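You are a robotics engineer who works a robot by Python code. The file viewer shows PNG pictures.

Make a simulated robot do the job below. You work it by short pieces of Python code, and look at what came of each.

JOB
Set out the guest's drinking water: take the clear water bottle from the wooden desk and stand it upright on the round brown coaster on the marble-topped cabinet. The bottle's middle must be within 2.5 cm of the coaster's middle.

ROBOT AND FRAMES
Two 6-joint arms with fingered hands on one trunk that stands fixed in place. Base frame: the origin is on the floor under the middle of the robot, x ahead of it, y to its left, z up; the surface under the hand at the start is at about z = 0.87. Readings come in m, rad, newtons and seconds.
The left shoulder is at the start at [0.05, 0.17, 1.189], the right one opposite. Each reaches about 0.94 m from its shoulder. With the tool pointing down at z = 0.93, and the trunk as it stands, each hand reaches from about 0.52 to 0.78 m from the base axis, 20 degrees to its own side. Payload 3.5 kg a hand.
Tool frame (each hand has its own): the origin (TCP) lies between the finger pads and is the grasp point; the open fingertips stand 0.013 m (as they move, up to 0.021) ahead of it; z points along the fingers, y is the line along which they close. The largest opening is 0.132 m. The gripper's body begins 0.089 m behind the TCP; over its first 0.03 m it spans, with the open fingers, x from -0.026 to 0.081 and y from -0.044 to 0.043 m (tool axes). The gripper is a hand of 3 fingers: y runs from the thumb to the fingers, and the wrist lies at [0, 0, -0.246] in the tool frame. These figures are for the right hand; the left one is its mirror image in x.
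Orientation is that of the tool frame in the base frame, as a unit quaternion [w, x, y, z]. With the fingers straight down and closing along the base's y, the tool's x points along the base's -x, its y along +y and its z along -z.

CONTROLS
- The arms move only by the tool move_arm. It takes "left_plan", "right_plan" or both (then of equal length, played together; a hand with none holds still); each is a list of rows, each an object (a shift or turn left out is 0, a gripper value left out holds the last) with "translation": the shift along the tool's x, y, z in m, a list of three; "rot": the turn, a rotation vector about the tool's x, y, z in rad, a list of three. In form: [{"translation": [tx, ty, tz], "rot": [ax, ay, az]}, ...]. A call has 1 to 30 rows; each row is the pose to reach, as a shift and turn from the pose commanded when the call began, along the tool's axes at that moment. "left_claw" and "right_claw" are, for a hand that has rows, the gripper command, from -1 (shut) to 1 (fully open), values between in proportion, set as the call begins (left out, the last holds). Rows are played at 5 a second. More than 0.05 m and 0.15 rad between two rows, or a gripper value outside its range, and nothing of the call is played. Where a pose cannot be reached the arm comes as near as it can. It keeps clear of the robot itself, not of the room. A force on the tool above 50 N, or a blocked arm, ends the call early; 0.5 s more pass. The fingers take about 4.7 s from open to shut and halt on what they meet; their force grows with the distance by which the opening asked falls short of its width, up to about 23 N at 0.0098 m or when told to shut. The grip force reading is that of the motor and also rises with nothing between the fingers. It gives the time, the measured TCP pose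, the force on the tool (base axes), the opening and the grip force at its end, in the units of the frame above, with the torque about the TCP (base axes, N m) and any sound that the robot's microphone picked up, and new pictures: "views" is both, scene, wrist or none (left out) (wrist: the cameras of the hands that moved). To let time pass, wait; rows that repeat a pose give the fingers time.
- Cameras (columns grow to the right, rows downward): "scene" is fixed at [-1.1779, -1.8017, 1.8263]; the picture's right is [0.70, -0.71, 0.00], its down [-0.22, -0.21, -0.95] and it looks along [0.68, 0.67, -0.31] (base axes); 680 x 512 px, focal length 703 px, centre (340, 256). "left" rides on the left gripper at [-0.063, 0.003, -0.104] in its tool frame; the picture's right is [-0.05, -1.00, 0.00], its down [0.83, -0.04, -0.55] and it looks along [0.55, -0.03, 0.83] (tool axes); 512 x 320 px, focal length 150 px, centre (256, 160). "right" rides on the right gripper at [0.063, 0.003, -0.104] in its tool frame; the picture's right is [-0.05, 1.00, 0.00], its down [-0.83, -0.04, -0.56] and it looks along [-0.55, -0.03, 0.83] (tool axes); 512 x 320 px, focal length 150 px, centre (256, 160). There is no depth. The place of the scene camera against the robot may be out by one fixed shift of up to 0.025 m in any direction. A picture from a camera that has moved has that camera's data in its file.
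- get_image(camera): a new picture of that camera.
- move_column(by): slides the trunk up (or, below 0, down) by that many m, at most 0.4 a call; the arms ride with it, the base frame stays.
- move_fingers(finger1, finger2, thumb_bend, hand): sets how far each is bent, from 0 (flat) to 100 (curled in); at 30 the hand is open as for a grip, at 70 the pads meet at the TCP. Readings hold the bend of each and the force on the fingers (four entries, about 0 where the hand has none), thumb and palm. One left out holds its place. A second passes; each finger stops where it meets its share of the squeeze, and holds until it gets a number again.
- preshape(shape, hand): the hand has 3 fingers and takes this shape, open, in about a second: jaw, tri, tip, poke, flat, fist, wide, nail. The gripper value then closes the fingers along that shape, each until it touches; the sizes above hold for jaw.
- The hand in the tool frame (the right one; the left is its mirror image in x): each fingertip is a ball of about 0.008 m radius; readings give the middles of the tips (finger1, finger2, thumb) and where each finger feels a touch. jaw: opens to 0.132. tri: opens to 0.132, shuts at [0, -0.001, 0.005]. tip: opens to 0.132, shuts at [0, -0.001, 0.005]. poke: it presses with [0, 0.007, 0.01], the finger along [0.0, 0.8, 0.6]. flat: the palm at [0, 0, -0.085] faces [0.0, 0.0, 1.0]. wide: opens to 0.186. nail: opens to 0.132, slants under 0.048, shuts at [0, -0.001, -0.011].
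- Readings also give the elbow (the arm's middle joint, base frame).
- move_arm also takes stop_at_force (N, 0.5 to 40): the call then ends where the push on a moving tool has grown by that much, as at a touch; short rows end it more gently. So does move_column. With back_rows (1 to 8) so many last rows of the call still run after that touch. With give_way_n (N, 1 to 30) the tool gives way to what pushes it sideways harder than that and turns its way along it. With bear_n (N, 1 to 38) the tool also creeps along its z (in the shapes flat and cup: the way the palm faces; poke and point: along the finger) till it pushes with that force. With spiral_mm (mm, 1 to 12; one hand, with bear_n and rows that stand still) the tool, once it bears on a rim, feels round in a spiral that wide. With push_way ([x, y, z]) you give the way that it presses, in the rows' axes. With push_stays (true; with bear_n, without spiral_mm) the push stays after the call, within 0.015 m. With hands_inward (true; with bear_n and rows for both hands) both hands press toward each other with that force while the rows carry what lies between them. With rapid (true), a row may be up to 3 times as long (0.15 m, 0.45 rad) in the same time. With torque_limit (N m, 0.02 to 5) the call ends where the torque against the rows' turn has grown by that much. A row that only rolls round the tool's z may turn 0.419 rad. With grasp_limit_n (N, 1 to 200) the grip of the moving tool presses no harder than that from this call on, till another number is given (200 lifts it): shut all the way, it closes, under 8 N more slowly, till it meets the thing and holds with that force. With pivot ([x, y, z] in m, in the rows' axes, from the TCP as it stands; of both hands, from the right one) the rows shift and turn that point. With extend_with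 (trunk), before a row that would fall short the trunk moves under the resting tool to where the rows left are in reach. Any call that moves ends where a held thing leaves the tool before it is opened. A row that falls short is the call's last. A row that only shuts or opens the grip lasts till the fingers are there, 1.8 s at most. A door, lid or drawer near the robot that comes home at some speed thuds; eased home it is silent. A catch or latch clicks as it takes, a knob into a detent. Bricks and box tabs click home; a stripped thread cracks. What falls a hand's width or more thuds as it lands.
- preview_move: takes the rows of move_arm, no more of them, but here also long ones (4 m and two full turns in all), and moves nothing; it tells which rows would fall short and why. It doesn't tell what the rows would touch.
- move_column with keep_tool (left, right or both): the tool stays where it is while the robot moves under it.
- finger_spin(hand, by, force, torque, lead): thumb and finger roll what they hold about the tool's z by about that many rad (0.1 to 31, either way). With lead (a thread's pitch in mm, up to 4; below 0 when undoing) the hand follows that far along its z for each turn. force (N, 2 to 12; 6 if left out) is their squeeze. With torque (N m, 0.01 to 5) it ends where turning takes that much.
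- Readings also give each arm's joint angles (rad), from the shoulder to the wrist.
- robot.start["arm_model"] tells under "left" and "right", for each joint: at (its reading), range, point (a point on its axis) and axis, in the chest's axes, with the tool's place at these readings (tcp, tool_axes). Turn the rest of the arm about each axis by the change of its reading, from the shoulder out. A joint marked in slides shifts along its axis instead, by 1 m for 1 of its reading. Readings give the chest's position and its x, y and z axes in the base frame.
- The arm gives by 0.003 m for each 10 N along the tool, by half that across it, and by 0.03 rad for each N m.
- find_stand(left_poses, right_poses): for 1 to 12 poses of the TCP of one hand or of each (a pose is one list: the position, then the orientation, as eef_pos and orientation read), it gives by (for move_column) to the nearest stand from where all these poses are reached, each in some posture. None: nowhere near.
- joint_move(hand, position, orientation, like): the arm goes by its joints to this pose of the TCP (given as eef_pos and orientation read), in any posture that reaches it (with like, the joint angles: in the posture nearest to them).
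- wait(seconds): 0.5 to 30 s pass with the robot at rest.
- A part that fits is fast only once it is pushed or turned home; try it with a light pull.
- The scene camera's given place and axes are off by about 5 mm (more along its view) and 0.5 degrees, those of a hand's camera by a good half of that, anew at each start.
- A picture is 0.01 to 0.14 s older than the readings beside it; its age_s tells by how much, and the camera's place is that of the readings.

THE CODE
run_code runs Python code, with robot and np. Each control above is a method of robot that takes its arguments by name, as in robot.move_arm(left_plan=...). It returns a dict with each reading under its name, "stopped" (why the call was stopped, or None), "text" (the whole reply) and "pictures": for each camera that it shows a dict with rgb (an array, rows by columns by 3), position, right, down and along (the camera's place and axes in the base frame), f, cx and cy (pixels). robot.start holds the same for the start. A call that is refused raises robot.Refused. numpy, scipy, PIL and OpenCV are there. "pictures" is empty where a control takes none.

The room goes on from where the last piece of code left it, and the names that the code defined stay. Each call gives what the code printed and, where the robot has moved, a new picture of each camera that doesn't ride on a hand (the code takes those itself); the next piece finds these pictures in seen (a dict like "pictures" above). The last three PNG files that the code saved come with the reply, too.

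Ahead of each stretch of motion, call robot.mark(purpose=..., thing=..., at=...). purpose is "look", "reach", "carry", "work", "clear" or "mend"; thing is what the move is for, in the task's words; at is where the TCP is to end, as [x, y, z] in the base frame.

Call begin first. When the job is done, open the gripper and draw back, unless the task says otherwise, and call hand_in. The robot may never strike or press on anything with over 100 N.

Request:
begin()

```text
The code runs in /workdir/runs/start0.
clock: 0.0
left_eef_pos: [0.6436, 0.245, 1.1407]
left_orientation: [-0.001, 0.001, 1.0, 0.0]
left_contact_force: [-0.7, 0.4, -0.3]
left_wrist_torque: [0.0, 0.01, -0.02]
left_finger_gap: 0.1317
left_finger_force: 0.1
left_shape: jaw
left_bend: [30.0, 30.0, 30.0]
left_finger forces: [0.1, 0.0, 0.0, 0.1, 0.1, 0.1]
left_fingertips: [[-0.0116, 0.0738, 0.0053], [0.0126, 0.0746, 0.0048], [0.0001, -0.0752, 0.004]]
left_joint angles: [0.126, 1.892, 0.0, 0.209, 0.0, -1.892, 1.445]
left_elbow: [0.5492, 0.2336, 1.3577]
right_eef_pos: [0.5869, -0.1597, 1.1963]
right_orientation: [0.002, 0.001, 1.0, 0.0]
right_contact_force: [-0.4, 0.2, 0.3]
right_wrist_torque: [0.0, 0.0, 0.02]
right_finger_gap: 0.1319
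right_finger_force: 0.1
right_shape: jaw
right_bend: [30.0, 30.0, 30.0]
right_finger forces: [0.1, 0.0, 0.0, 0.1, 0.0, 0.0]
right_fingertips: [[0.0122, 0.0741, 0.0049], [-0.0116, 0.0739, 0.0055], [-0.0001, -0.0749, 0.0047]]
right_joint angles: [-0.019, 2.018, 0.0, 0.173, 0.0, -2.011, -1.552]
right_elbow: [0.4928, -0.1619, 1.3976]
trunk travel left (down, up): [-0.674, 0.036]
chest position: [0.0017, 0.0002, 1.188]
chest axes: [[1.0, 0.0004, -0.0011], [-0.0004, 1.0, -0.0001], [0.0011, 0.0001, 1.0]]
at 0 s; pictures: scene
```

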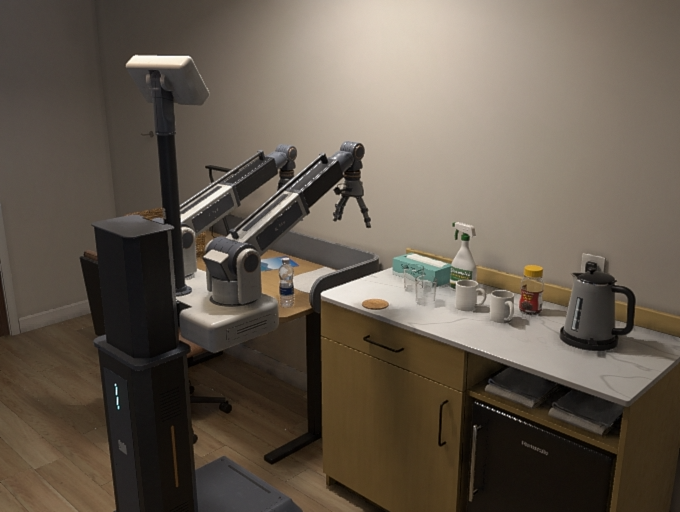

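```python
from PIL import Image
import json
print(robot.start.keys())
print(robot.start['arm_model'])
P={}
for c in ['scene','left','right']:
    r=robot.get_image(camera=c)
    p=r['pictures'][c]; P[c]=p
    print(c,{k:v for k,v in p.items() if k!='rgb'})
    im=Image.fromarray(p['rgb'])
    if c=='scene':
        im.crop((220,200,480,360)).resize((1300,800),Image.LANCZOS).save('scene.png')
    else: im.resize((1536,960),Image.LANCZOS).save(c+'.png')
```

```text
dict_keys(['stopped', 'text', 'clock', 'left_eef_pos', 'left_orientation', 'left_contact_force', 'left_wrist_torque', 'left_finger_gap', 'left_finger_force', 'left_shape', 'left_bend', 'left_finger forces', 'left_fingertips', 'left_joint angles', 'left_elbow', 'right_eef_pos', 'right_orientation', 'right_contact_force', 'right_wrist_torque', 'right_finger_gap', 'right_finger_force', 'right_shape', 'right_bend', 'right_finger forces', 'right_fingertips', 'right_joint angles', 'right_elbow', 'trunk travel left (down, up)', 'chest position', 'chest axes', 'pictures', 'arm_model'])
{'left': {'at': [0.12531, 1.89281, 0.0, 0.20961, 0.0, -1.89281, 1.44583], 'range': [[-1.8675, 1.8675], [0.66323, 2.40855], [0.0, 0.0], [0.0, 0.27925], [-2.86234, 2.86234], [-2.00713, 2.00713], [-3.00197, 3.00197]], 'point': [[0.0489, 0.1699, -0.1292], [0.0487, 0.1699, 0.0008], [0.331, 0.2054, 0.0961], [0.547, 0.2326, 0.1689], [0.547, 0.2326, 0.1689], [0.6411, 0.2445, 0.2007], [0.6412, 0.2445, 0.1357]], 'axis': [[-0.0011, -0.0001, 1.0], [0.125, -0.9922, 0.0], [0.0, 0.0, 0.0], [0.9408, 0.1185, 0.3174], [-0.9408, -0.1185, -0.3174], [0.125, -0.9922, 0.0], [-0.0011, -0.0002, 1.0]], 'slides': [False, False, False, True, False, False, False], 'tcp': [0.6414, 0.2445, -0.0457], 'tool_axes': [[-1.0, -0.0004, -0.0011], [-0.0004, 1.0, 0.0002], [0.0011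, 0.0002, -1.0]]}, 'right': {'at': [-0.01972, 2.01673, 0.0, 0.17314, 0.0, -2.0101, -1.5516], 'range': [[-1.8675, 1.8675], [0.66323, 2.40855], [0.0, 0.0], [0.0, 0.27925], [-2.86234, 2.86234], [-2.00713, 2.00713], [-3.00197, 3.00197]], 'point': [[0.0489, -0.1701, -0.1292], [0.0487, -0.1701, 0.0008], [0.3192, -0.1648, 0.1305], [0.4933, -0.1614, 0.2139], [0.4933, -0.1614, 0.2139], [0.5835, -0.1596, 0.2572], [0.584, -0.1596, 0.1922]], 'axis': [[0.0011, 0.0001, -1.0], [0.0197, -0.9998, -0.0001], [0.0, 0.0, 0.0], [0.9016, 0.0177, 0.4323], [0.9016, 0.0177, 0.4323], [0.0197, -0.9998, 0.0], [0.0077, 0.0002, -1.0]], 'slides': [False, False, False, True, False, False, False], 'tcp': [0.5854, -0.1596, 0.0108], 'tool_axes': [[-1.0, -0.0004, -0.0077], [-0.0004, 1.0, 0.0002], [0.0077, 0.0002, -1.0]]}}
scene {'position': array([-1.1779, -1.8017,  1.8263]), 'right': array([ 0.6993, -0.7148,  0.    ]), 'down': array([-0.2182, -0.2135, -0.9523]), 'along': array([ 0.6807,  0.6659, -0.3053]), 'f': 703.4, 'cx': 340.0, 'cy': 256.0, 'age_s': 0.043}
left {'position': array([0.7064, 0.2485, 1.2444]), 'right': array([ 5.230e-02, -9.986e-01,  9.000e-04]), 'down': array([-0.8306, -0.043 ,  0.5553]), 'along': array([-0.5544, -0.0297, -0.8317]), 'f': 150.0, 'cx': 256.0, 'cy': 160.0, 'age_s': 0.019}
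right {'position': array([ 0.5236, -0.1569,  1.3012]), 'right': array([5.230e-02, 9.986e-01, 7.000e-04]), 'down': array([ 0.8272, -0.0436,  0.5601]), 'along': array([ 0.5594, -0.0287, -0.8284]), 'f': 150.0, 'cx': 256.0, 'cy': 160.0, 'age_s': 0.044}
at 0 s; pictures: scene.png, left.png, right.png
```

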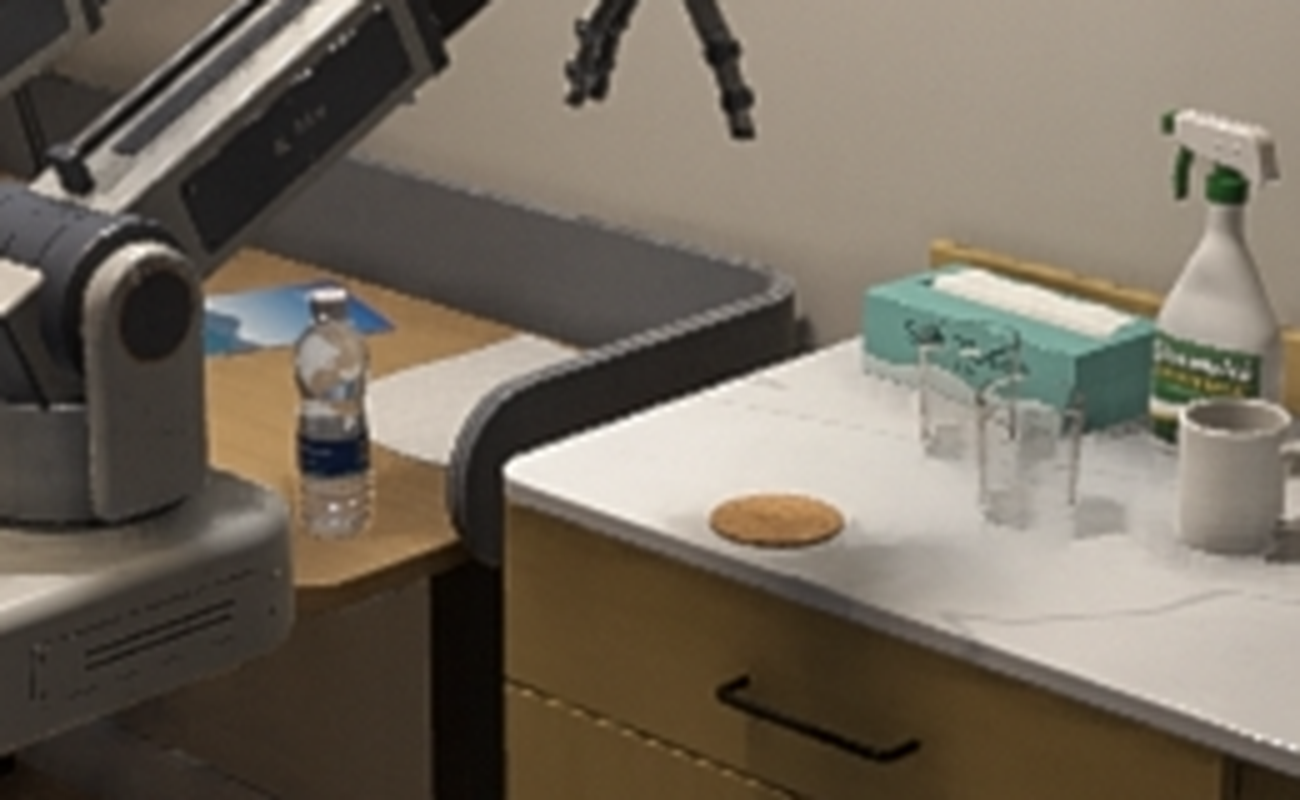

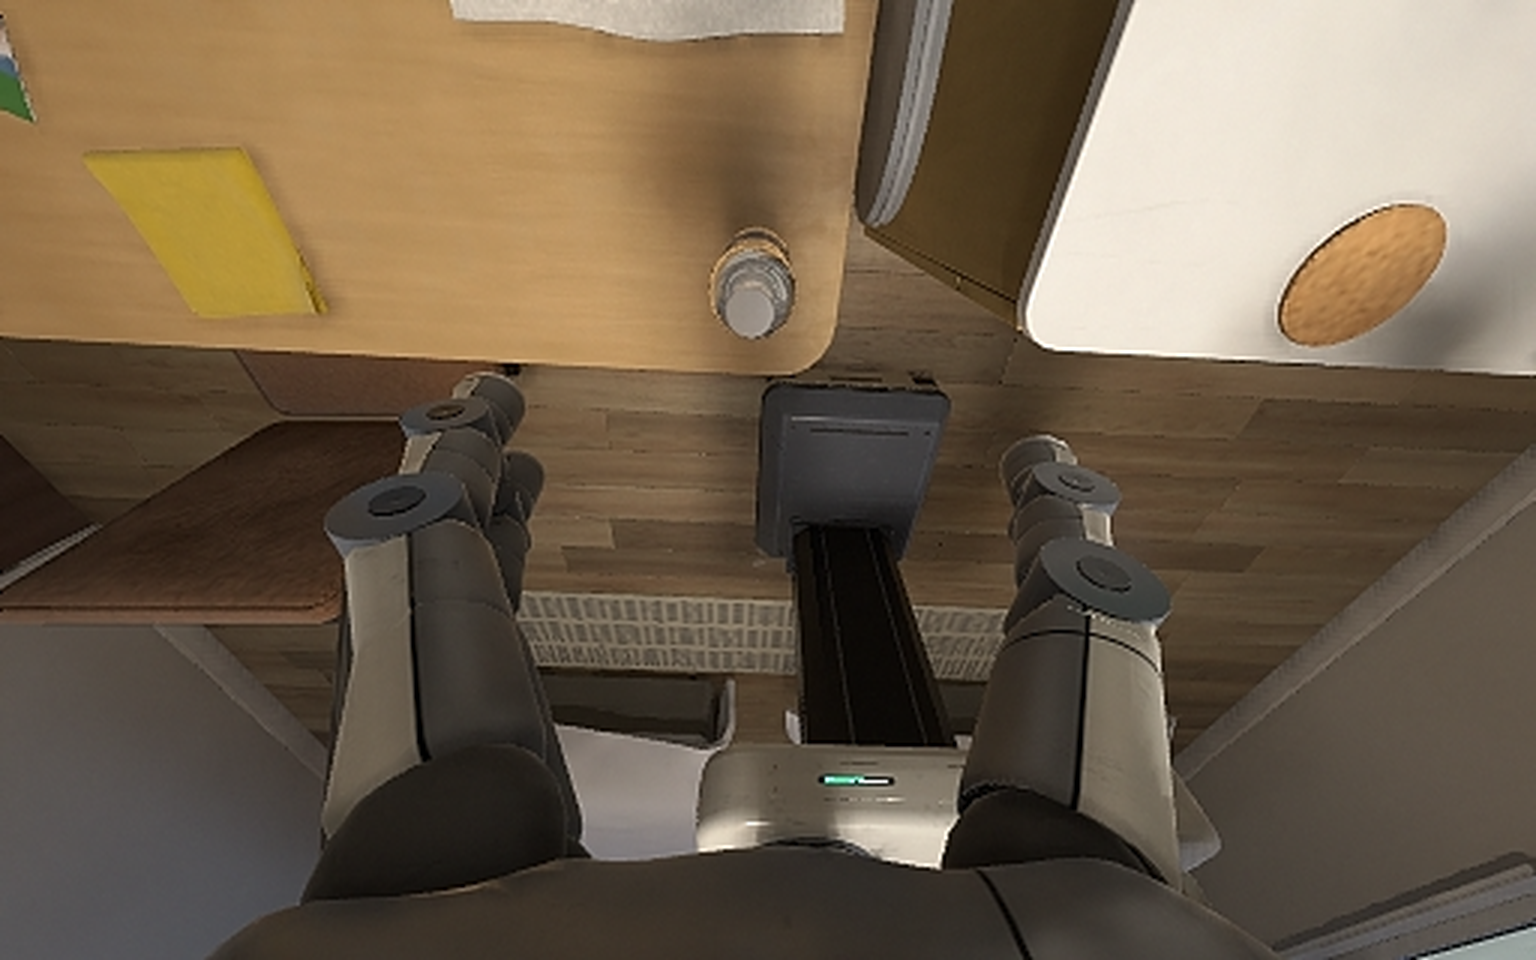

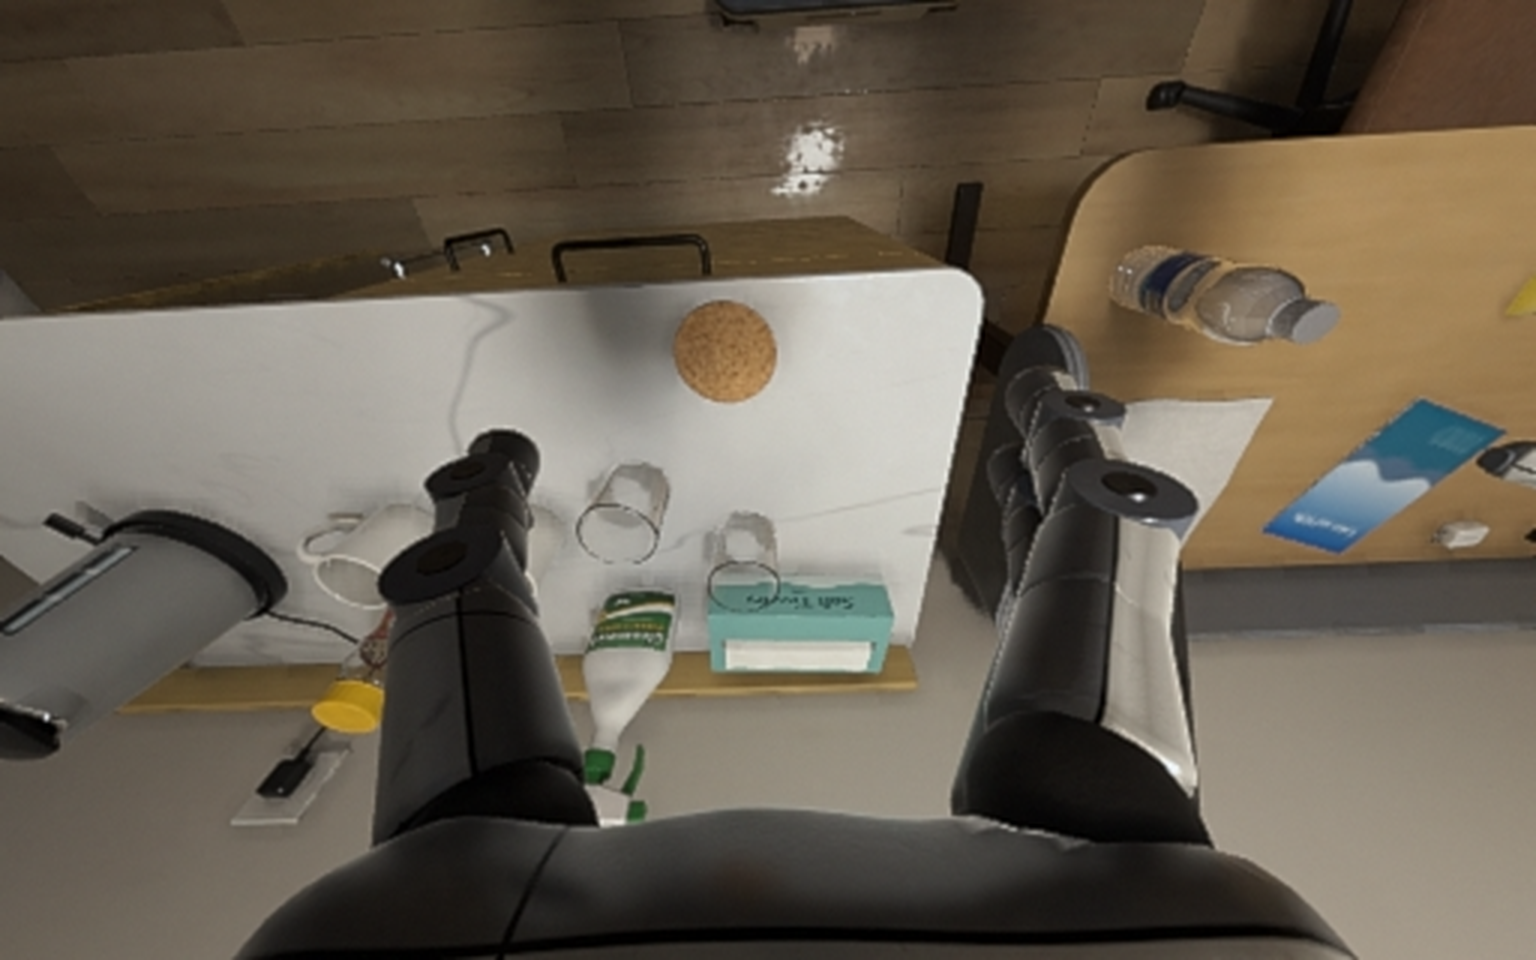

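```python
def ray(p,u,v):
    d=np.array(p['along'])+np.array(p['right'])*(u-p['cx'])/p['f']+np.array(p['down'])*(v-p['cy'])/p['f']
    return np.array(p['position']),d/np.linalg.norm(d)
def tri(rs):
    A=np.zeros((3,3));b=np.zeros(3)
    for o,d in rs:
        M=np.eye(3)-np.outer(d,d);A+=M;b+=M@o
    x=np.linalg.solve(A,b)
    return x.round(4),[round(float(np.linalg.norm(np.cross(x-o,d))),4) for o,d in rs]
def onz(p,u,v,z):
    o,d=ray(p,u,v);return o+d*(z-o[2])/d[2]
def proj(p,X):
    d=np.array(X)-p['position'];z=d@p['along']
    return np.array([p['cx']+p['f']*(d@p['right'])/z,p['cy']+p['f']*(d@p['down'])/z])
L=lambda u,v:ray(P['left'],u/3,v/3)
R=lambda u,v:ray(P['right'],u/3,v/3)
S=lambda u,v:ray(P['scene'],220+u/5,200+v/5)
print('cap',tri([L(747,310),R(1315,320)]),tri([L(747,310),R(1315,320),S(328,293)]))
print('base',tri([L(757,262),R(1135,280)]),tri([L(757,262),R(1135,280),S(336,524)]))
print('coaster',tri([L(1358,277),R(725,351)]),tri([L(1358,277),R(725,351),S(777,519)]))
print('cab corner',tri([L(1030,338),R(975,277)]),tri([L(1030,338),R(975,277),S(506,466)]))
print('paper corner',tri([L(453,18),R(1273,399)]))
print('desk corner',tri([L(820,358),R(1100,172)]))
Image.fromarray(P['left']['rgb']).crop((210,50,330,140)).resize((1200,900),Image.BICUBIC).save('left.png')
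Image.fromarray(P['right']['rgb']).crop((340,50,460,140)).resize((1200,900),Image.BICUBIC).save('right.png')
Image.fromarray(P['scene']['rgb']).crop((255,245,345,320)).resize((1080,900),Image.BICUBIC).save('scene.png')
```

```text
cap (array([0.6371, 0.2579, 0.9466]), [0.0002, 0.0002]) (array([0.6326, 0.2652, 0.9384]), [0.0073, 0.0069, 0.0114])
base (array([0.6405, 0.2542, 0.7533]), [0.0028, 0.0028]) (array([0.6357, 0.2636, 0.7362]), [0.0079, 0.0106, 0.0131])
coaster (array([ 0.6652, -0.2068,  0.8695]), [0.0031, 0.0031]) (array([ 0.6608, -0.203 ,  0.8663]), [0.0096, 0.0036, 0.013])
cab corner (array([0.6081, 0.0242, 0.8666]), [0.0, 0.0]) (array([0.6038, 0.0277, 0.8601]), [0.0071, 0.0057, 0.0116])
paper corner (array([0.8013, 0.5002, 0.7475]), [0.0024, 0.0024])
desk corner (array([0.5399, 0.1813, 0.7442]), [0.002, 0.002])
at 0 s; pictures: left.png, right.png, scene.png
```

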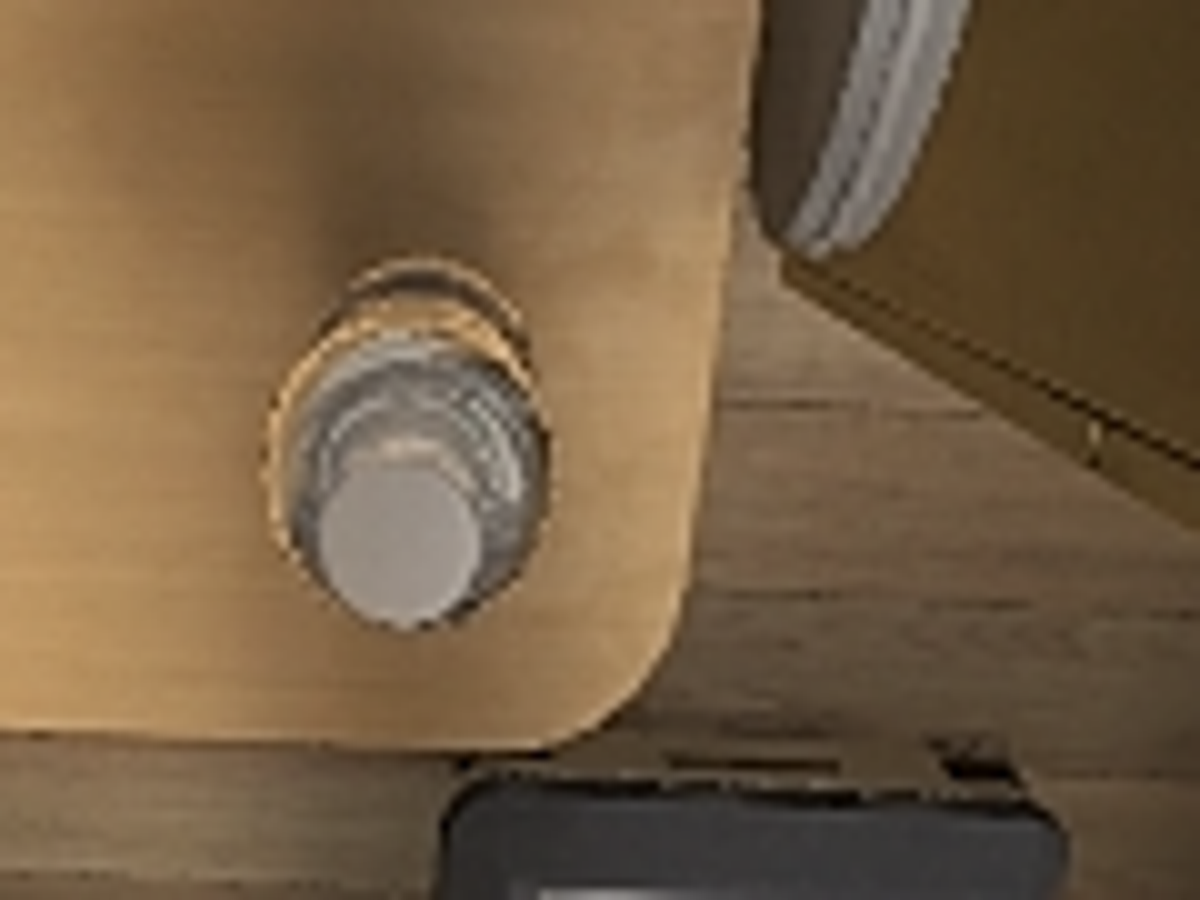

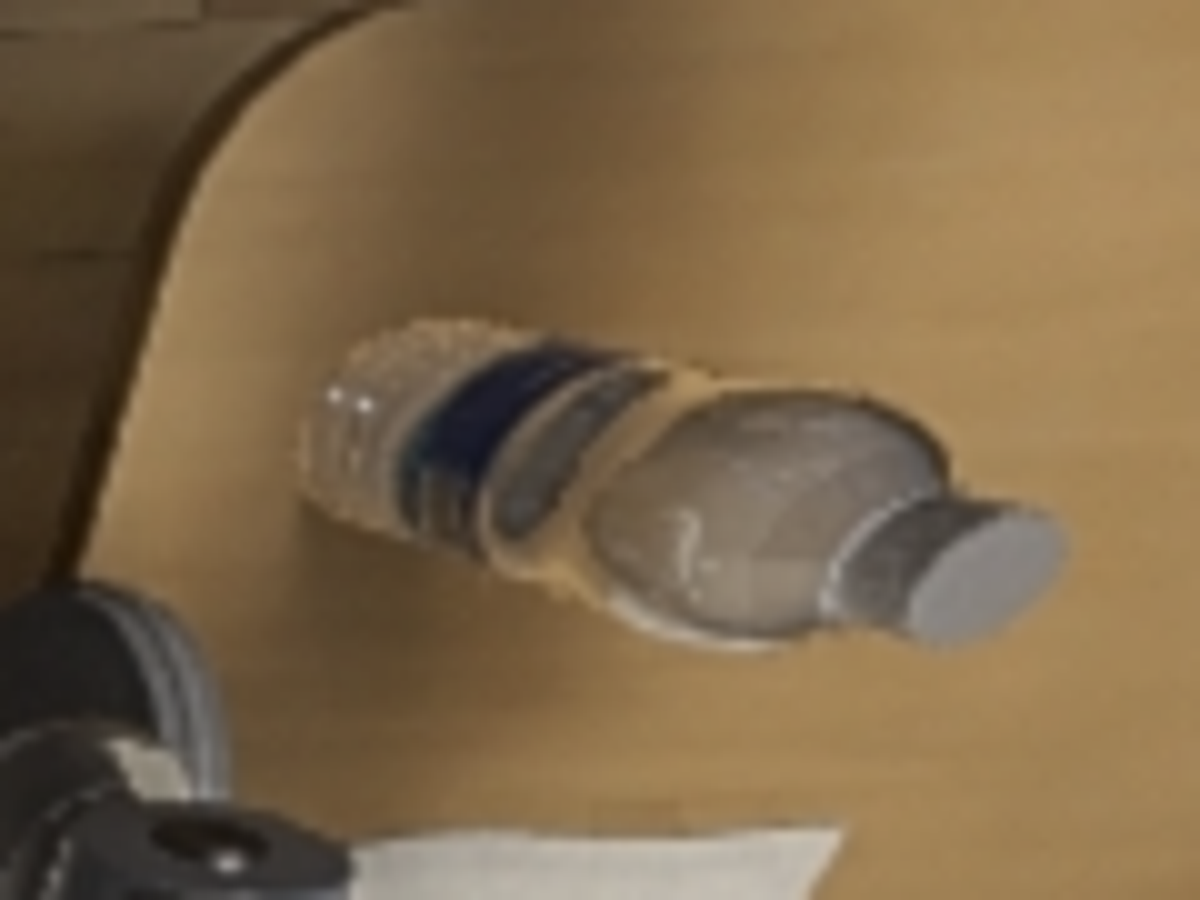

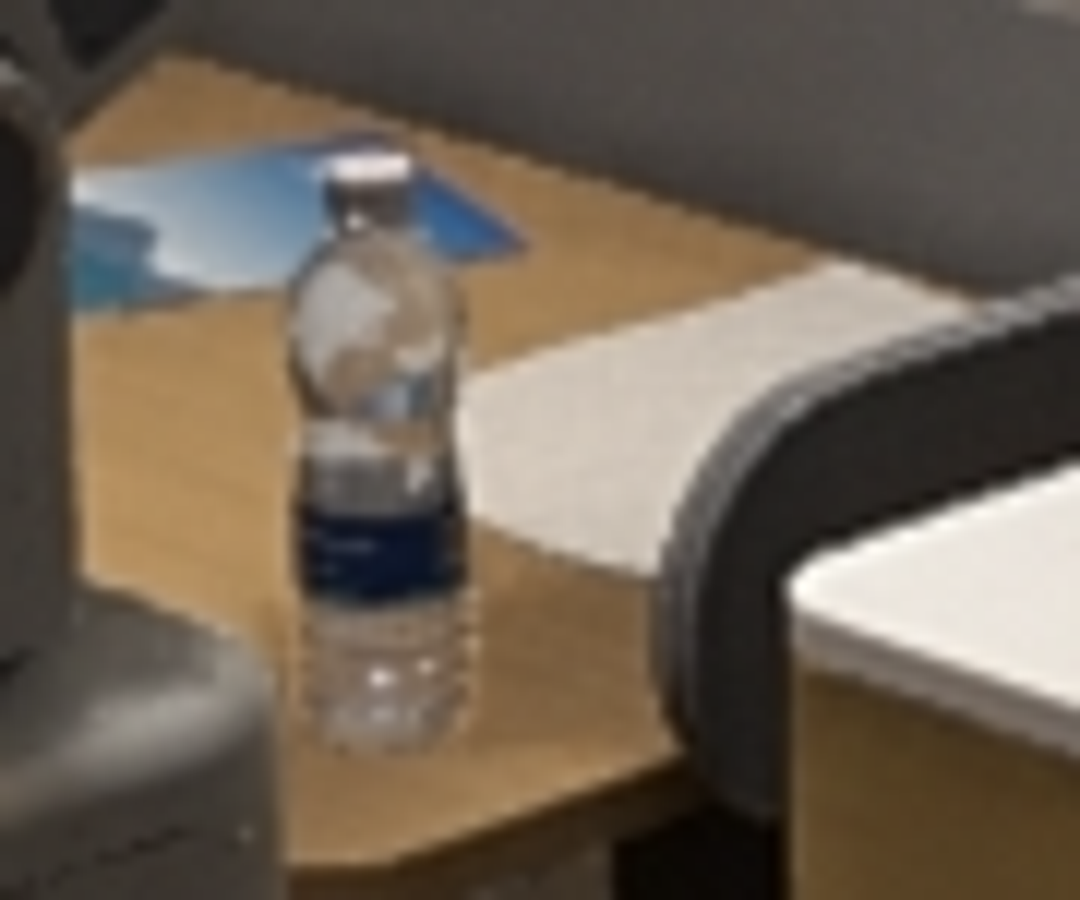

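```python
from scipy.spatial.transform import Rotation as Ro, Slerp
from scipy.optimize import least_squares
import cv2
np.set_printoptions(precision=4,suppress=True,linewidth=160)
# coaster contour in both hand cameras
def coaster_pts(p,box):
    x0,y0,x1,y1=box;k=8
    im=np.array(Image.fromarray(p['rgb']).crop(box).resize(((x1-x0)*k,(y1-y0)*k),Image.BICUBIC)).astype(float)
    s=(im[...,0]-im[...,2])/(im[...,0]+1)
    m=(s>0.3).astype(np.uint8)
    cs,_=cv2.findContours(m,cv2.RETR_EXTERNAL,cv2.CHAIN_APPROX_NONE)
    c=[c for c in cs if cv2.pointPolygonTest(c,(im.shape[1]/2,im.shape[0]/2),False)>0][0][:,0]
    return (c+0.5)/k+[x0,y0]
def circ(p,pts,z):
    X=np.array([onz(p,u,v,z)[:2] for u,v in pts[::4]])
    r=least_squares(lambda a:np.linalg.norm(X-a[:2],axis=1)-a[2],[*X.mean(0),0.045],loss='soft_l1',f_scale=0.001)
    return r.x
cl=coaster_pts(P['left'],(420,62,488,117));cr=coaster_pts(P['right'],(220,97,264,138))
for z in (0.865,0.87,0.875,0.88): print(z,circ(P['left'],cl,z),circ(P['right'],cr,z))
print('cap',tri([ray(P['left'],210+40.0,50+54.5),ray(P['right'],340+98.6,50+57.7)]))
print('screen front',tri([L(875,222),R(1055,327)]),'top',tri([L(935,20),S(520,385)]))
print('chair back',[onz(P['left'],340/3,610/3,z) for z in (0.8,0.9,1.0)])
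print('glass',onz(P['right'],637/3,487/3,0.868),onz(P['right'],748/3,530/3,0.868))
AM=robot.start['arm_model']['left'];CH=np.array(robot.start['chest position']);CA=np.array(robot.start['chest axes']).T
def fk(q):
    Rm=np.eye(3);t=np.zeros(3)
    for i in range(7):
        a=np.array(AM['axis'][i]);n=np.linalg.norm(a)
        if n==0: continue
        a=a/n;d=q[i]-AM['at'][i];p=np.array(AM['point'][i])
        if AM['slides'][i]: Ri=np.eye(3);ti=a*d
        else: Ri=Ro.from_rotvec(a*d).as_matrix();ti=p-Ri@p
        t=Rm@ti+t;Rm=Rm@Ri
    return CH+CA@(Rm@np.array(AM['tcp'])+t),Ro.from_matrix(CA@Rm@np.array(AM['tool_axes']).T)
def ik(pos,rot,q0):
    def f(q):
        p,r=fk(q);return np.r_[p-pos,0.3*(r*rot.inv()).as_rotvec(),1e-4*(q-q0)]
    return least_squares(f,q0).x
def ori(yaw,tilt): return Ro.from_euler('z',yaw,degrees=True)*Ro.from_euler('y',90+tilt,degrees=True)
def Q(q): return Ro.from_quat([q[1],q[2],q[3],q[0]])
q0=np.array(robot.start['left_joint angles']);p0=np.array(robot.start['left_eef_pos'])
G=np.array([0.638,0.257,0.853]);D=np.array([0.665,-0.207,0.98])
for tilt in (0,10,20):
  for yg,yp in ((-25,-45),(-35,-50),(-40,-60)):
    q=q0.copy()
    for s in np.linspace(0,1,15): q=ik(p0+(G-p0)*s,ori(yg*s,90+(tilt-90)*s),q)
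    qg=q.copy()
    for s in np.linspace(0,1,15): q=ik(G+(D-G)*s,ori(yg+(yp-yg)*s,tilt),q)
    qr=ik(D-0.1*ori(yp,tilt).apply([0,0,1]),ori(yp,tilt),q)
    print(tilt,yg,yp,qg.round(2),q.round(2),qr.round(2))
```

```text
0.865 [ 0.6641 -0.2177  0.0531] [ 0.6673 -0.2064  0.0501]
0.87 [ 0.6647 -0.2115  0.0524] [ 0.6656 -0.2058  0.0495]
0.875 [ 0.6652 -0.2054  0.0517] [ 0.664  -0.2053  0.049 ]
0.88 [ 0.6658 -0.1992  0.051 ] [ 0.6623 -0.2047  0.0484]
cap (array([0.6371, 0.2553, 0.9512]), [0.0013, 0.0013])
screen front (array([0.6798, 0.1537, 0.793 ]), [0.0008, 0.0008]) top (array([0.7727, 0.1662, 0.8553]), [0.0256, 0.0256])
chair back [array([0.1483, 0.8486, 0.8   ]), array([0.2739, 0.7136, 0.9   ]), array([0.3995, 0.5785, 1.    ])]
glass [ 0.8179 -0.326   0.868 ] [ 0.8905 -0.201   0.868 ]
0 -25 -45 [ 0.48  0.89  0.    0.11  2.02 -1.08 -0.8 ] [-0.43  1.16  0.    0.11  2.39 -0.53 -0.89] [-0.34  1.08  0.    0.02  2.35 -0.65 -0.89]
0 -35 -50 [ 0.53  0.93  0.    0.14  1.84 -1.23 -0.69] [-0.39  1.17  0.    0.12  2.21 -0.62 -0.74] [-0.28  1.1   0.    0.04  2.16 -0.74 -0.74]
0 -40 -60 [ 0.55  0.95 -0.    0.16  1.76 -1.31 -0.65] [-0.32  1.19 -0.    0.14  1.97 -0.8  -0.55] [-0.17  1.14 -0.    0.07  1.91 -0.95 -0.55]
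10 -25 -45 [ 0.48  0.95  0.    0.09  1.83 -0.94 -0.64] [-0.43  1.24  0.    0.1   1.95 -0.37 -0.46] [-0.35  1.21  0.    0.    1.92 -0.46 -0.46]
10 -35 -50 [ 0.53  0.99 -0.    0.12  1.66 -1.11 -0.56] [-0.4   1.25 -0.    0.1   1.81 -0.49 -0.36] [-0.29  1.22 -0.    0.02  1.78 -0.59 -0.36]
10 -40 -60 [ 0.54  1.01  0.    0.13  1.59 -1.2  -0.53] [-0.33  1.26  0.    0.13  1.66 -0.71 -0.27] [-0.18  1.25  0.    0.06  1.62 -0.85 -0.27]
20 -25 -45 [ 0.45  1.03 -0.    0.07  1.58 -0.82 -0.42] [-0.44  1.33 -0.    0.09  1.21 -0.34  0.25] [-0.37  1.36 -0.    0.    1.2  -0.42  0.25]
20 -35 -50 [ 0.5   1.07  0.    0.1   1.45 -1.02 -0.39] [-0.41  1.33  0.    0.1   1.27 -0.46  0.16] [-0.31  1.36  0.    0.01  1.25 -0.56  0.16]
20 -40 -60 [ 0.52  1.08  0.    0.12  1.4  -1.11 -0.39] [-0.34  1.34  0.    0.12  1.3  -0.69  0.06] [-0.21  1.38  0.    0.05  1.27 -0.82  0.06]
at 0 s; pictures: none, as the robot has not moved
```

```python
B=np.array([0.638,0.256]);ZD=0.748;C=np.array([0.6645,-0.2053,0.875])
Rg=ori(-35,8);zt=Rg.apply([0,0,1])
G=np.r_[B,0.855]+0.006*zt
PRE=G-0.09*zt
def ease(n): 
    t=np.arange(1,n+1)/n;return t*t*(3-2*t)
def bez(pts,s):
    pts=[np.array(p,float) for p in pts]
    while len(pts)>1: pts=[a+(b-a)*s for a,b in zip(pts,pts[1:])]
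    return pts[0]
def rows(cur,poses):
    p,r=cur
    return [{'translation':r.inv().apply(a-p).tolist(),'rot':(r.inv()*b).as_rotvec().tolist()} for a,b in poses]
cur=(p0,Q(robot.start['left_orientation']))
sl=Slerp([0,1],Ro.concatenate([cur[1],Rg]))
poses=[(bez([p0,[0.62,0.32,1.07],PRE-0.03*zt+[0,0,0.05],PRE],s),sl(s)) for s in ease(20)]
q=q0.copy()
for a,b in poses:
    q=ik(a,b,q)
    tips=a+b.apply([[0,0.075,0.005],[0,-0.075,0.005]])
    print(a.round(3),q.round(2),np.linalg.norm(tips[:,:2]-B,axis=1).round(3),tips[:,2].round(3))
print(robot.preview_move(left_plan=rows(cur,poses))['text'])
```

```text
[0.643 0.247 1.139] [ 0.13  1.89  0.    0.21  0.   -1.88  1.44] [0.066 0.085] [1.134 1.134]
[0.642 0.251 1.135] [ 0.14  1.89  0.    0.2   0.02 -1.85  1.42] [0.07 0.08] [1.129 1.13 ]
[0.639 0.258 1.127] [ 0.16  1.88  0.    0.18  0.04 -1.8   1.38] [0.077 0.073] [1.12  1.124]
[0.635 0.266 1.116] [ 0.19  1.87  0.    0.17  0.08 -1.74  1.34] [0.085 0.065] [1.108 1.114]
[0.629 0.275 1.102] [ 0.23  1.85  0.    0.14  0.12 -1.66  1.28] [0.093 0.058] [1.093 1.102]
[0.623 0.284 1.086] [ 0.27  1.82  0.    0.12  0.18 -1.56  1.21] [0.102 0.052] [1.075 1.087]
[0.615 0.292 1.066] [ 0.32  1.78  0.    0.09  0.26 -1.46  1.12] [0.109 0.051] [1.055 1.068]
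[0.606 0.299 1.044] [ 0.37  1.72 -0.    0.06  0.36 -1.35  1.  ] [0.116 0.054] [1.032 1.048]
[0.597 0.305 1.021] [ 0.43  1.64  0.    0.04  0.47 -1.25  0.86] [0.121 0.062] [1.009 1.026]
[0.589 0.309 0.997] [ 0.49  1.56 -0.    0.02  0.62 -1.15  0.68] [0.125 0.071] [0.985 1.002]
[0.581 0.311 0.974] [ 0.54  1.46  0.    0.01  0.78 -1.08  0.47] [0.127 0.081] [0.962 0.979]
[0.574 0.313 0.952] [ 0.59  1.36  0.    0.01  0.96 -1.05  0.25] [0.127 0.09 ] [0.941 0.956]
[0.569 0.313 0.931] [ 0.63  1.26  0.    0.01  1.12 -1.05  0.04] [0.126 0.098] [0.922 0.936]
[0.566 0.312 0.913] [ 0.66  1.18  0.    0.02  1.26 -1.08 -0.14] [0.124 0.104] [0.905 0.917]
[0.565 0.31  0.898] [ 0.69  1.11  0.    0.04  1.37 -1.12 -0.29] [0.121 0.107] [0.892 0.901]
[0.565 0.308 0.886] [ 0.7   1.06  0.    0.05  1.46 -1.17 -0.4 ] [0.117 0.109] [0.882 0.888]
[0.566 0.307 0.878] [ 0.71  1.02  0.    0.07  1.52 -1.22 -0.49] [0.114 0.11 ] [0.875 0.878]
[0.568 0.305 0.871] [ 0.71  0.99  0.    0.08  1.56 -1.25 -0.54] [0.111 0.109] [0.87  0.871]
[0.569 0.304 0.868] [ 0.71  0.98  0.    0.09  1.59 -1.28 -0.57] [0.109 0.109] [0.867 0.867]
[0.57  0.304 0.867] [ 0.71  0.97  0.    0.09  1.6  -1.28 -0.59] [0.108 0.108] [0.866 0.866]
left hand would fall short: row 17, 18, 19, 20 (row 17: the arm would meet the robot's body; short by 0.009 m and 0.07 rad; the last pose is in reach with the trunk moved by -0.1 m; with extend_with the robot looks for a place from which the rows are in reach)
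left fingertips at the last pose, as now bent (base frame): [[0.617, 0.36, 0.879], [0.614, 0.362, 0.855], [0.53, 0.239, 0.867]]
at 0 s; pictures: scene
```

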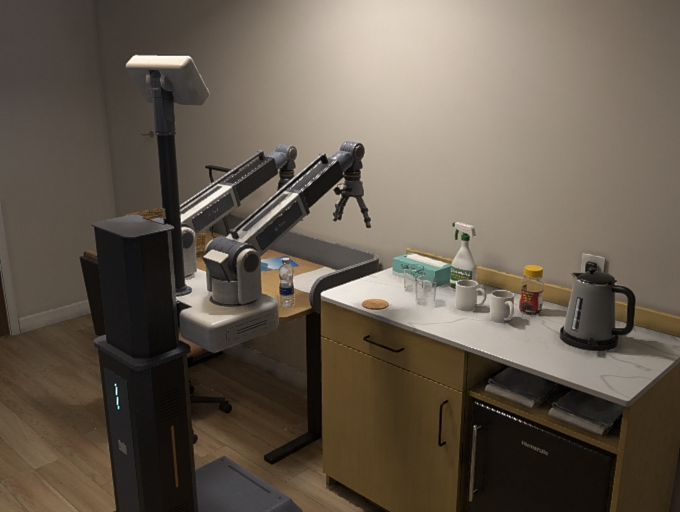

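```python
for tilt in (12,16,20,25):
  for yg in (-30,-40):
    Rg=ori(yg,tilt);zt=Rg.apply([0,0,1]);G=np.r_[B,0.858]+0.005*zt;PRE=G-0.08*zt
    Rp=ori(-55,tilt);zp=Rp.apply([0,0,1]);D=C+[0,0,0.858-ZD]+0.005*zp
    sl=Slerp([0,1],Ro.concatenate([cur[1],Rg]))
    poses=[(bez([p0,[0.62,0.32,1.07],PRE-0.02*zt+[0,0,0.05],PRE],s),sl(s)) for s in np.linspace(0.1,1,10)]
    poses+=[(G,Rg),(G+[0,0,0.17],Rg),(D+[0,0,0.035],Rp),(D,Rp),(D-0.1*zp,Rp)]
    print(tilt,yg,robot.preview_move(left_plan=rows(cur,poses))['text'].split('\n')[0])
```

```text
12 -30 left hand would fall short: row 7, 8, 10, 11 (row 7: joint 3 at its end (1 is at the shoulder); short by 0.03 m and 0.14 rad; another posture of the arm reaches the last pose; with extend_with the robot looks for a place from which the rows are in reach)
12 -40 left hand would fall short: row 10, 11 (row 10: the arm would meet the robot's body; short by 0.004 m and 0.035 rad; another posture of the arm reaches the last pose; with extend_with the robot looks for a place from which the rows are in reach)
16 -30 left hand would fall short: row 7, 10 (row 7: joint 3 at its end (1 is at the shoulder); short by 0.02 m and 0.087 rad; another posture of the arm reaches the last pose; with extend_with the robot looks for a place from which the rows are in reach)
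16 -40 every row is in reach
20 -30 every row is in reach
20 -40 every row is in reach
25 -30 every row is in reach
25 -40 every row is in reach
at 0 s; pictures: scene
```

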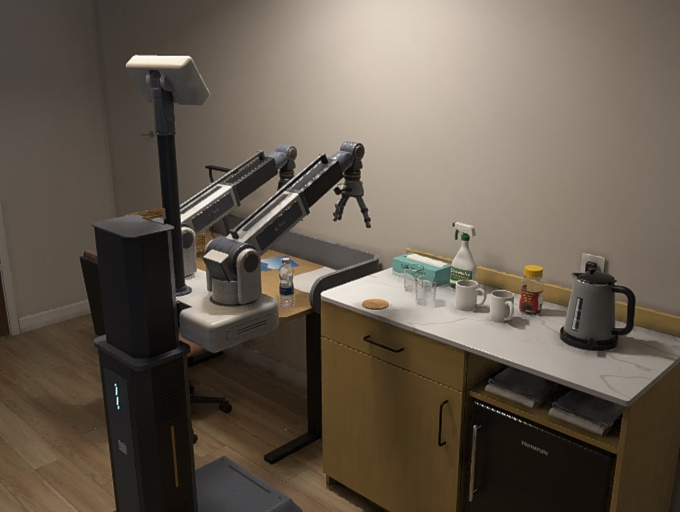

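```python
TILT=18
Rg=ori(-42,TILT);zt=Rg.apply([0,0,1]);G=np.r_[B,0.858]+0.005*zt;PRE=G-0.08*zt
sl=Slerp([0,1],Ro.concatenate([cur[1],Rg]))
poses=[(bez([p0,[0.625,0.32,1.07],PRE-0.02*zt+[0,0,0.05],PRE],s),sl(s)) for s in ease(18)]
q=q0.copy()
for a,b in poses:
    q=ik(a,b,q)
    tips=a+b.apply([[0,0.075,0.005],[0,-0.075,0.005]])
    print(a.round(3),q.round(2),np.linalg.norm(tips[:,:2]-B,axis=1).round(3),tips[:,2].round(3))
t=robot.preview_move(left_plan=rows(cur,poses))['text'];print(t)
def save(p,name,k=3): Image.fromarray(p['rgb']).resize((p['rgb'].shape[1]*k,p['rgb'].shape[0]*k),Image.LANCZOS).save(name)
if t.startswith('every row'):
    robot.mark(purpose='reach',thing='clear water bottle',at=G.tolist())
    r=robot.move_arm(left_plan=rows(cur,poses),views='wrist');print(r['text'])
    cur=poses[-1];P1=r['pictures']['left'];save(P1,'left.png')
    P1r=robot.get_image(camera='right')['pictures']['right'];save(P1r,'right.png')
```

```text
[0.643 0.247 1.139] [ 0.13  1.89  0.    0.21  0.01 -1.88  1.43] [0.066 0.084] [1.133 1.134]
[0.642 0.252 1.133] [ 0.15  1.88  0.    0.2   0.02 -1.85  1.41] [0.072 0.079] [1.127 1.129]
[0.639 0.26  1.124] [ 0.17  1.87  0.    0.18  0.05 -1.8   1.36] [0.079 0.071] [1.117 1.121]
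[0.635 0.27  1.111] [ 0.21  1.86  0.    0.16  0.09 -1.73  1.3 ] [0.088 0.062] [1.102 1.11 ]
[0.63  0.28  1.095] [ 0.25  1.83  0.    0.14  0.15 -1.64  1.23] [0.097 0.054] [1.085 1.096]
[0.624 0.289 1.076] [ 0.3   1.8   0.    0.12  0.22 -1.55  1.13] [0.105 0.049] [1.064 1.078]
[0.617 0.297 1.054] [ 0.35  1.75  0.    0.09  0.31 -1.45  1.01] [0.112 0.05 ] [1.041 1.057]
[0.609 0.303 1.03 ] [ 0.41  1.68  0.    0.07  0.42 -1.35  0.87] [0.117 0.055] [1.017 1.034]
[0.602 0.307 1.005] [ 0.46  1.6   0.    0.06  0.55 -1.27  0.7 ] [0.119 0.063] [0.992 1.01 ]
[0.595 0.31  0.981] [ 0.51  1.52  0.    0.04  0.69 -1.2   0.51] [0.12  0.073] [0.969 0.986]
[0.59  0.311 0.958] [ 0.56  1.43 -0.    0.04  0.84 -1.16  0.32] [0.119 0.081] [0.947 0.963]
[0.586 0.311 0.938] [ 0.6   1.34 -0.    0.05  0.98 -1.16  0.13] [0.116 0.089] [0.928 0.942]
[0.584 0.309 0.92 ] [ 0.63  1.27 -0.    0.05  1.1  -1.17 -0.04] [0.113 0.094] [0.912 0.923]
[0.583 0.308 0.906] [ 0.65  1.21  0.    0.07  1.19 -1.2  -0.17] [0.109 0.098] [0.9   0.907]
[0.583 0.306 0.895] [ 0.67  1.16 -0.    0.08  1.26 -1.24 -0.28] [0.106 0.1  ] [0.891 0.895]
[0.584 0.305 0.887] [ 0.67  1.13  0.    0.09  1.31 -1.27 -0.35] [0.103 0.1  ] [0.884 0.887]
[0.585 0.304 0.883] [ 0.68  1.11  0.    0.09  1.34 -1.29 -0.39] [0.101 0.1  ] [0.881 0.881]
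[0.585 0.304 0.881] [ 0.68  1.11  0.    0.1   1.35 -1.29 -0.41] [0.1 0.1] [0.88 0.88]
every row is in reach
left fingertips at the last pose, as now bent (base frame): [[0.64, 0.353, 0.892], [0.635, 0.358, 0.869], [0.537, 0.245, 0.88]]
clock: 4.7
left_eef_pos: [0.5849, 0.3031, 0.8818]
left_orientation: [0.548, 0.291, 0.756, -0.209]
left_contact_force: [0.3, -0.2, 0.2]
left_wrist_torque: [0.0, 0.02, -0.01]
left_finger_gap: 0.1317
left_finger_force: 0.1
left_shape: jaw
left_bend: [30.0, 30.0, 30.0]
left_finger forces: [0.0, 0.0, 0.1, 0.0, 0.0, 0.0]
left_fingertips: [[-0.0116, 0.0738, 0.0053], [0.0126, 0.0746, 0.0048], [0.0001, -0.0752, 0.004]]
left_joint angles: [0.677, 1.11, 0.0, 0.096, 1.349, -1.292, -0.407]
left_elbow: [0.3381, 0.4037, 1.0036]
right_eef_pos: [0.5865, -0.1593, 1.1961]
right_orientation: [0.002, 0.001, 1.0, 0.0]
right_contact_force: [0.0, -0.3, 0.1]
right_wrist_torque: [0.05, 0.0, 0.01]
right_finger_gap: 0.1319
right_finger_force: 0.0
right_shape: jaw
right_bend: [30.0, 30.0, 30.0]
right_finger forces: [0.1, 0.0, 0.0, 0.0, 0.0, 0.1]
right_fingertips: [[0.0122, 0.0741, 0.0049], [-0.0116, 0.0739, 0.0055], [-0.0001, -0.0749, 0.0047]]
right_joint angles: [-0.021, 2.016, 0.0, 0.173, 0.0, -2.011, -1.552]
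right_elbow: [0.4928, -0.1619, 1.3976]
left joints allow a turn about the tool's z of: [2.618, -3.316]
trunk travel left (down, up): [-0.674, 0.036]
chest position: [0.0014, 0.0005, 1.188]
chest axes: [[1.0, 0.0, -0.0008], [0.0, 1.0, -0.0003], [0.0008, 0.0003, 1.0]]
at 5 s; pictures: scene, left.png, right.png
```

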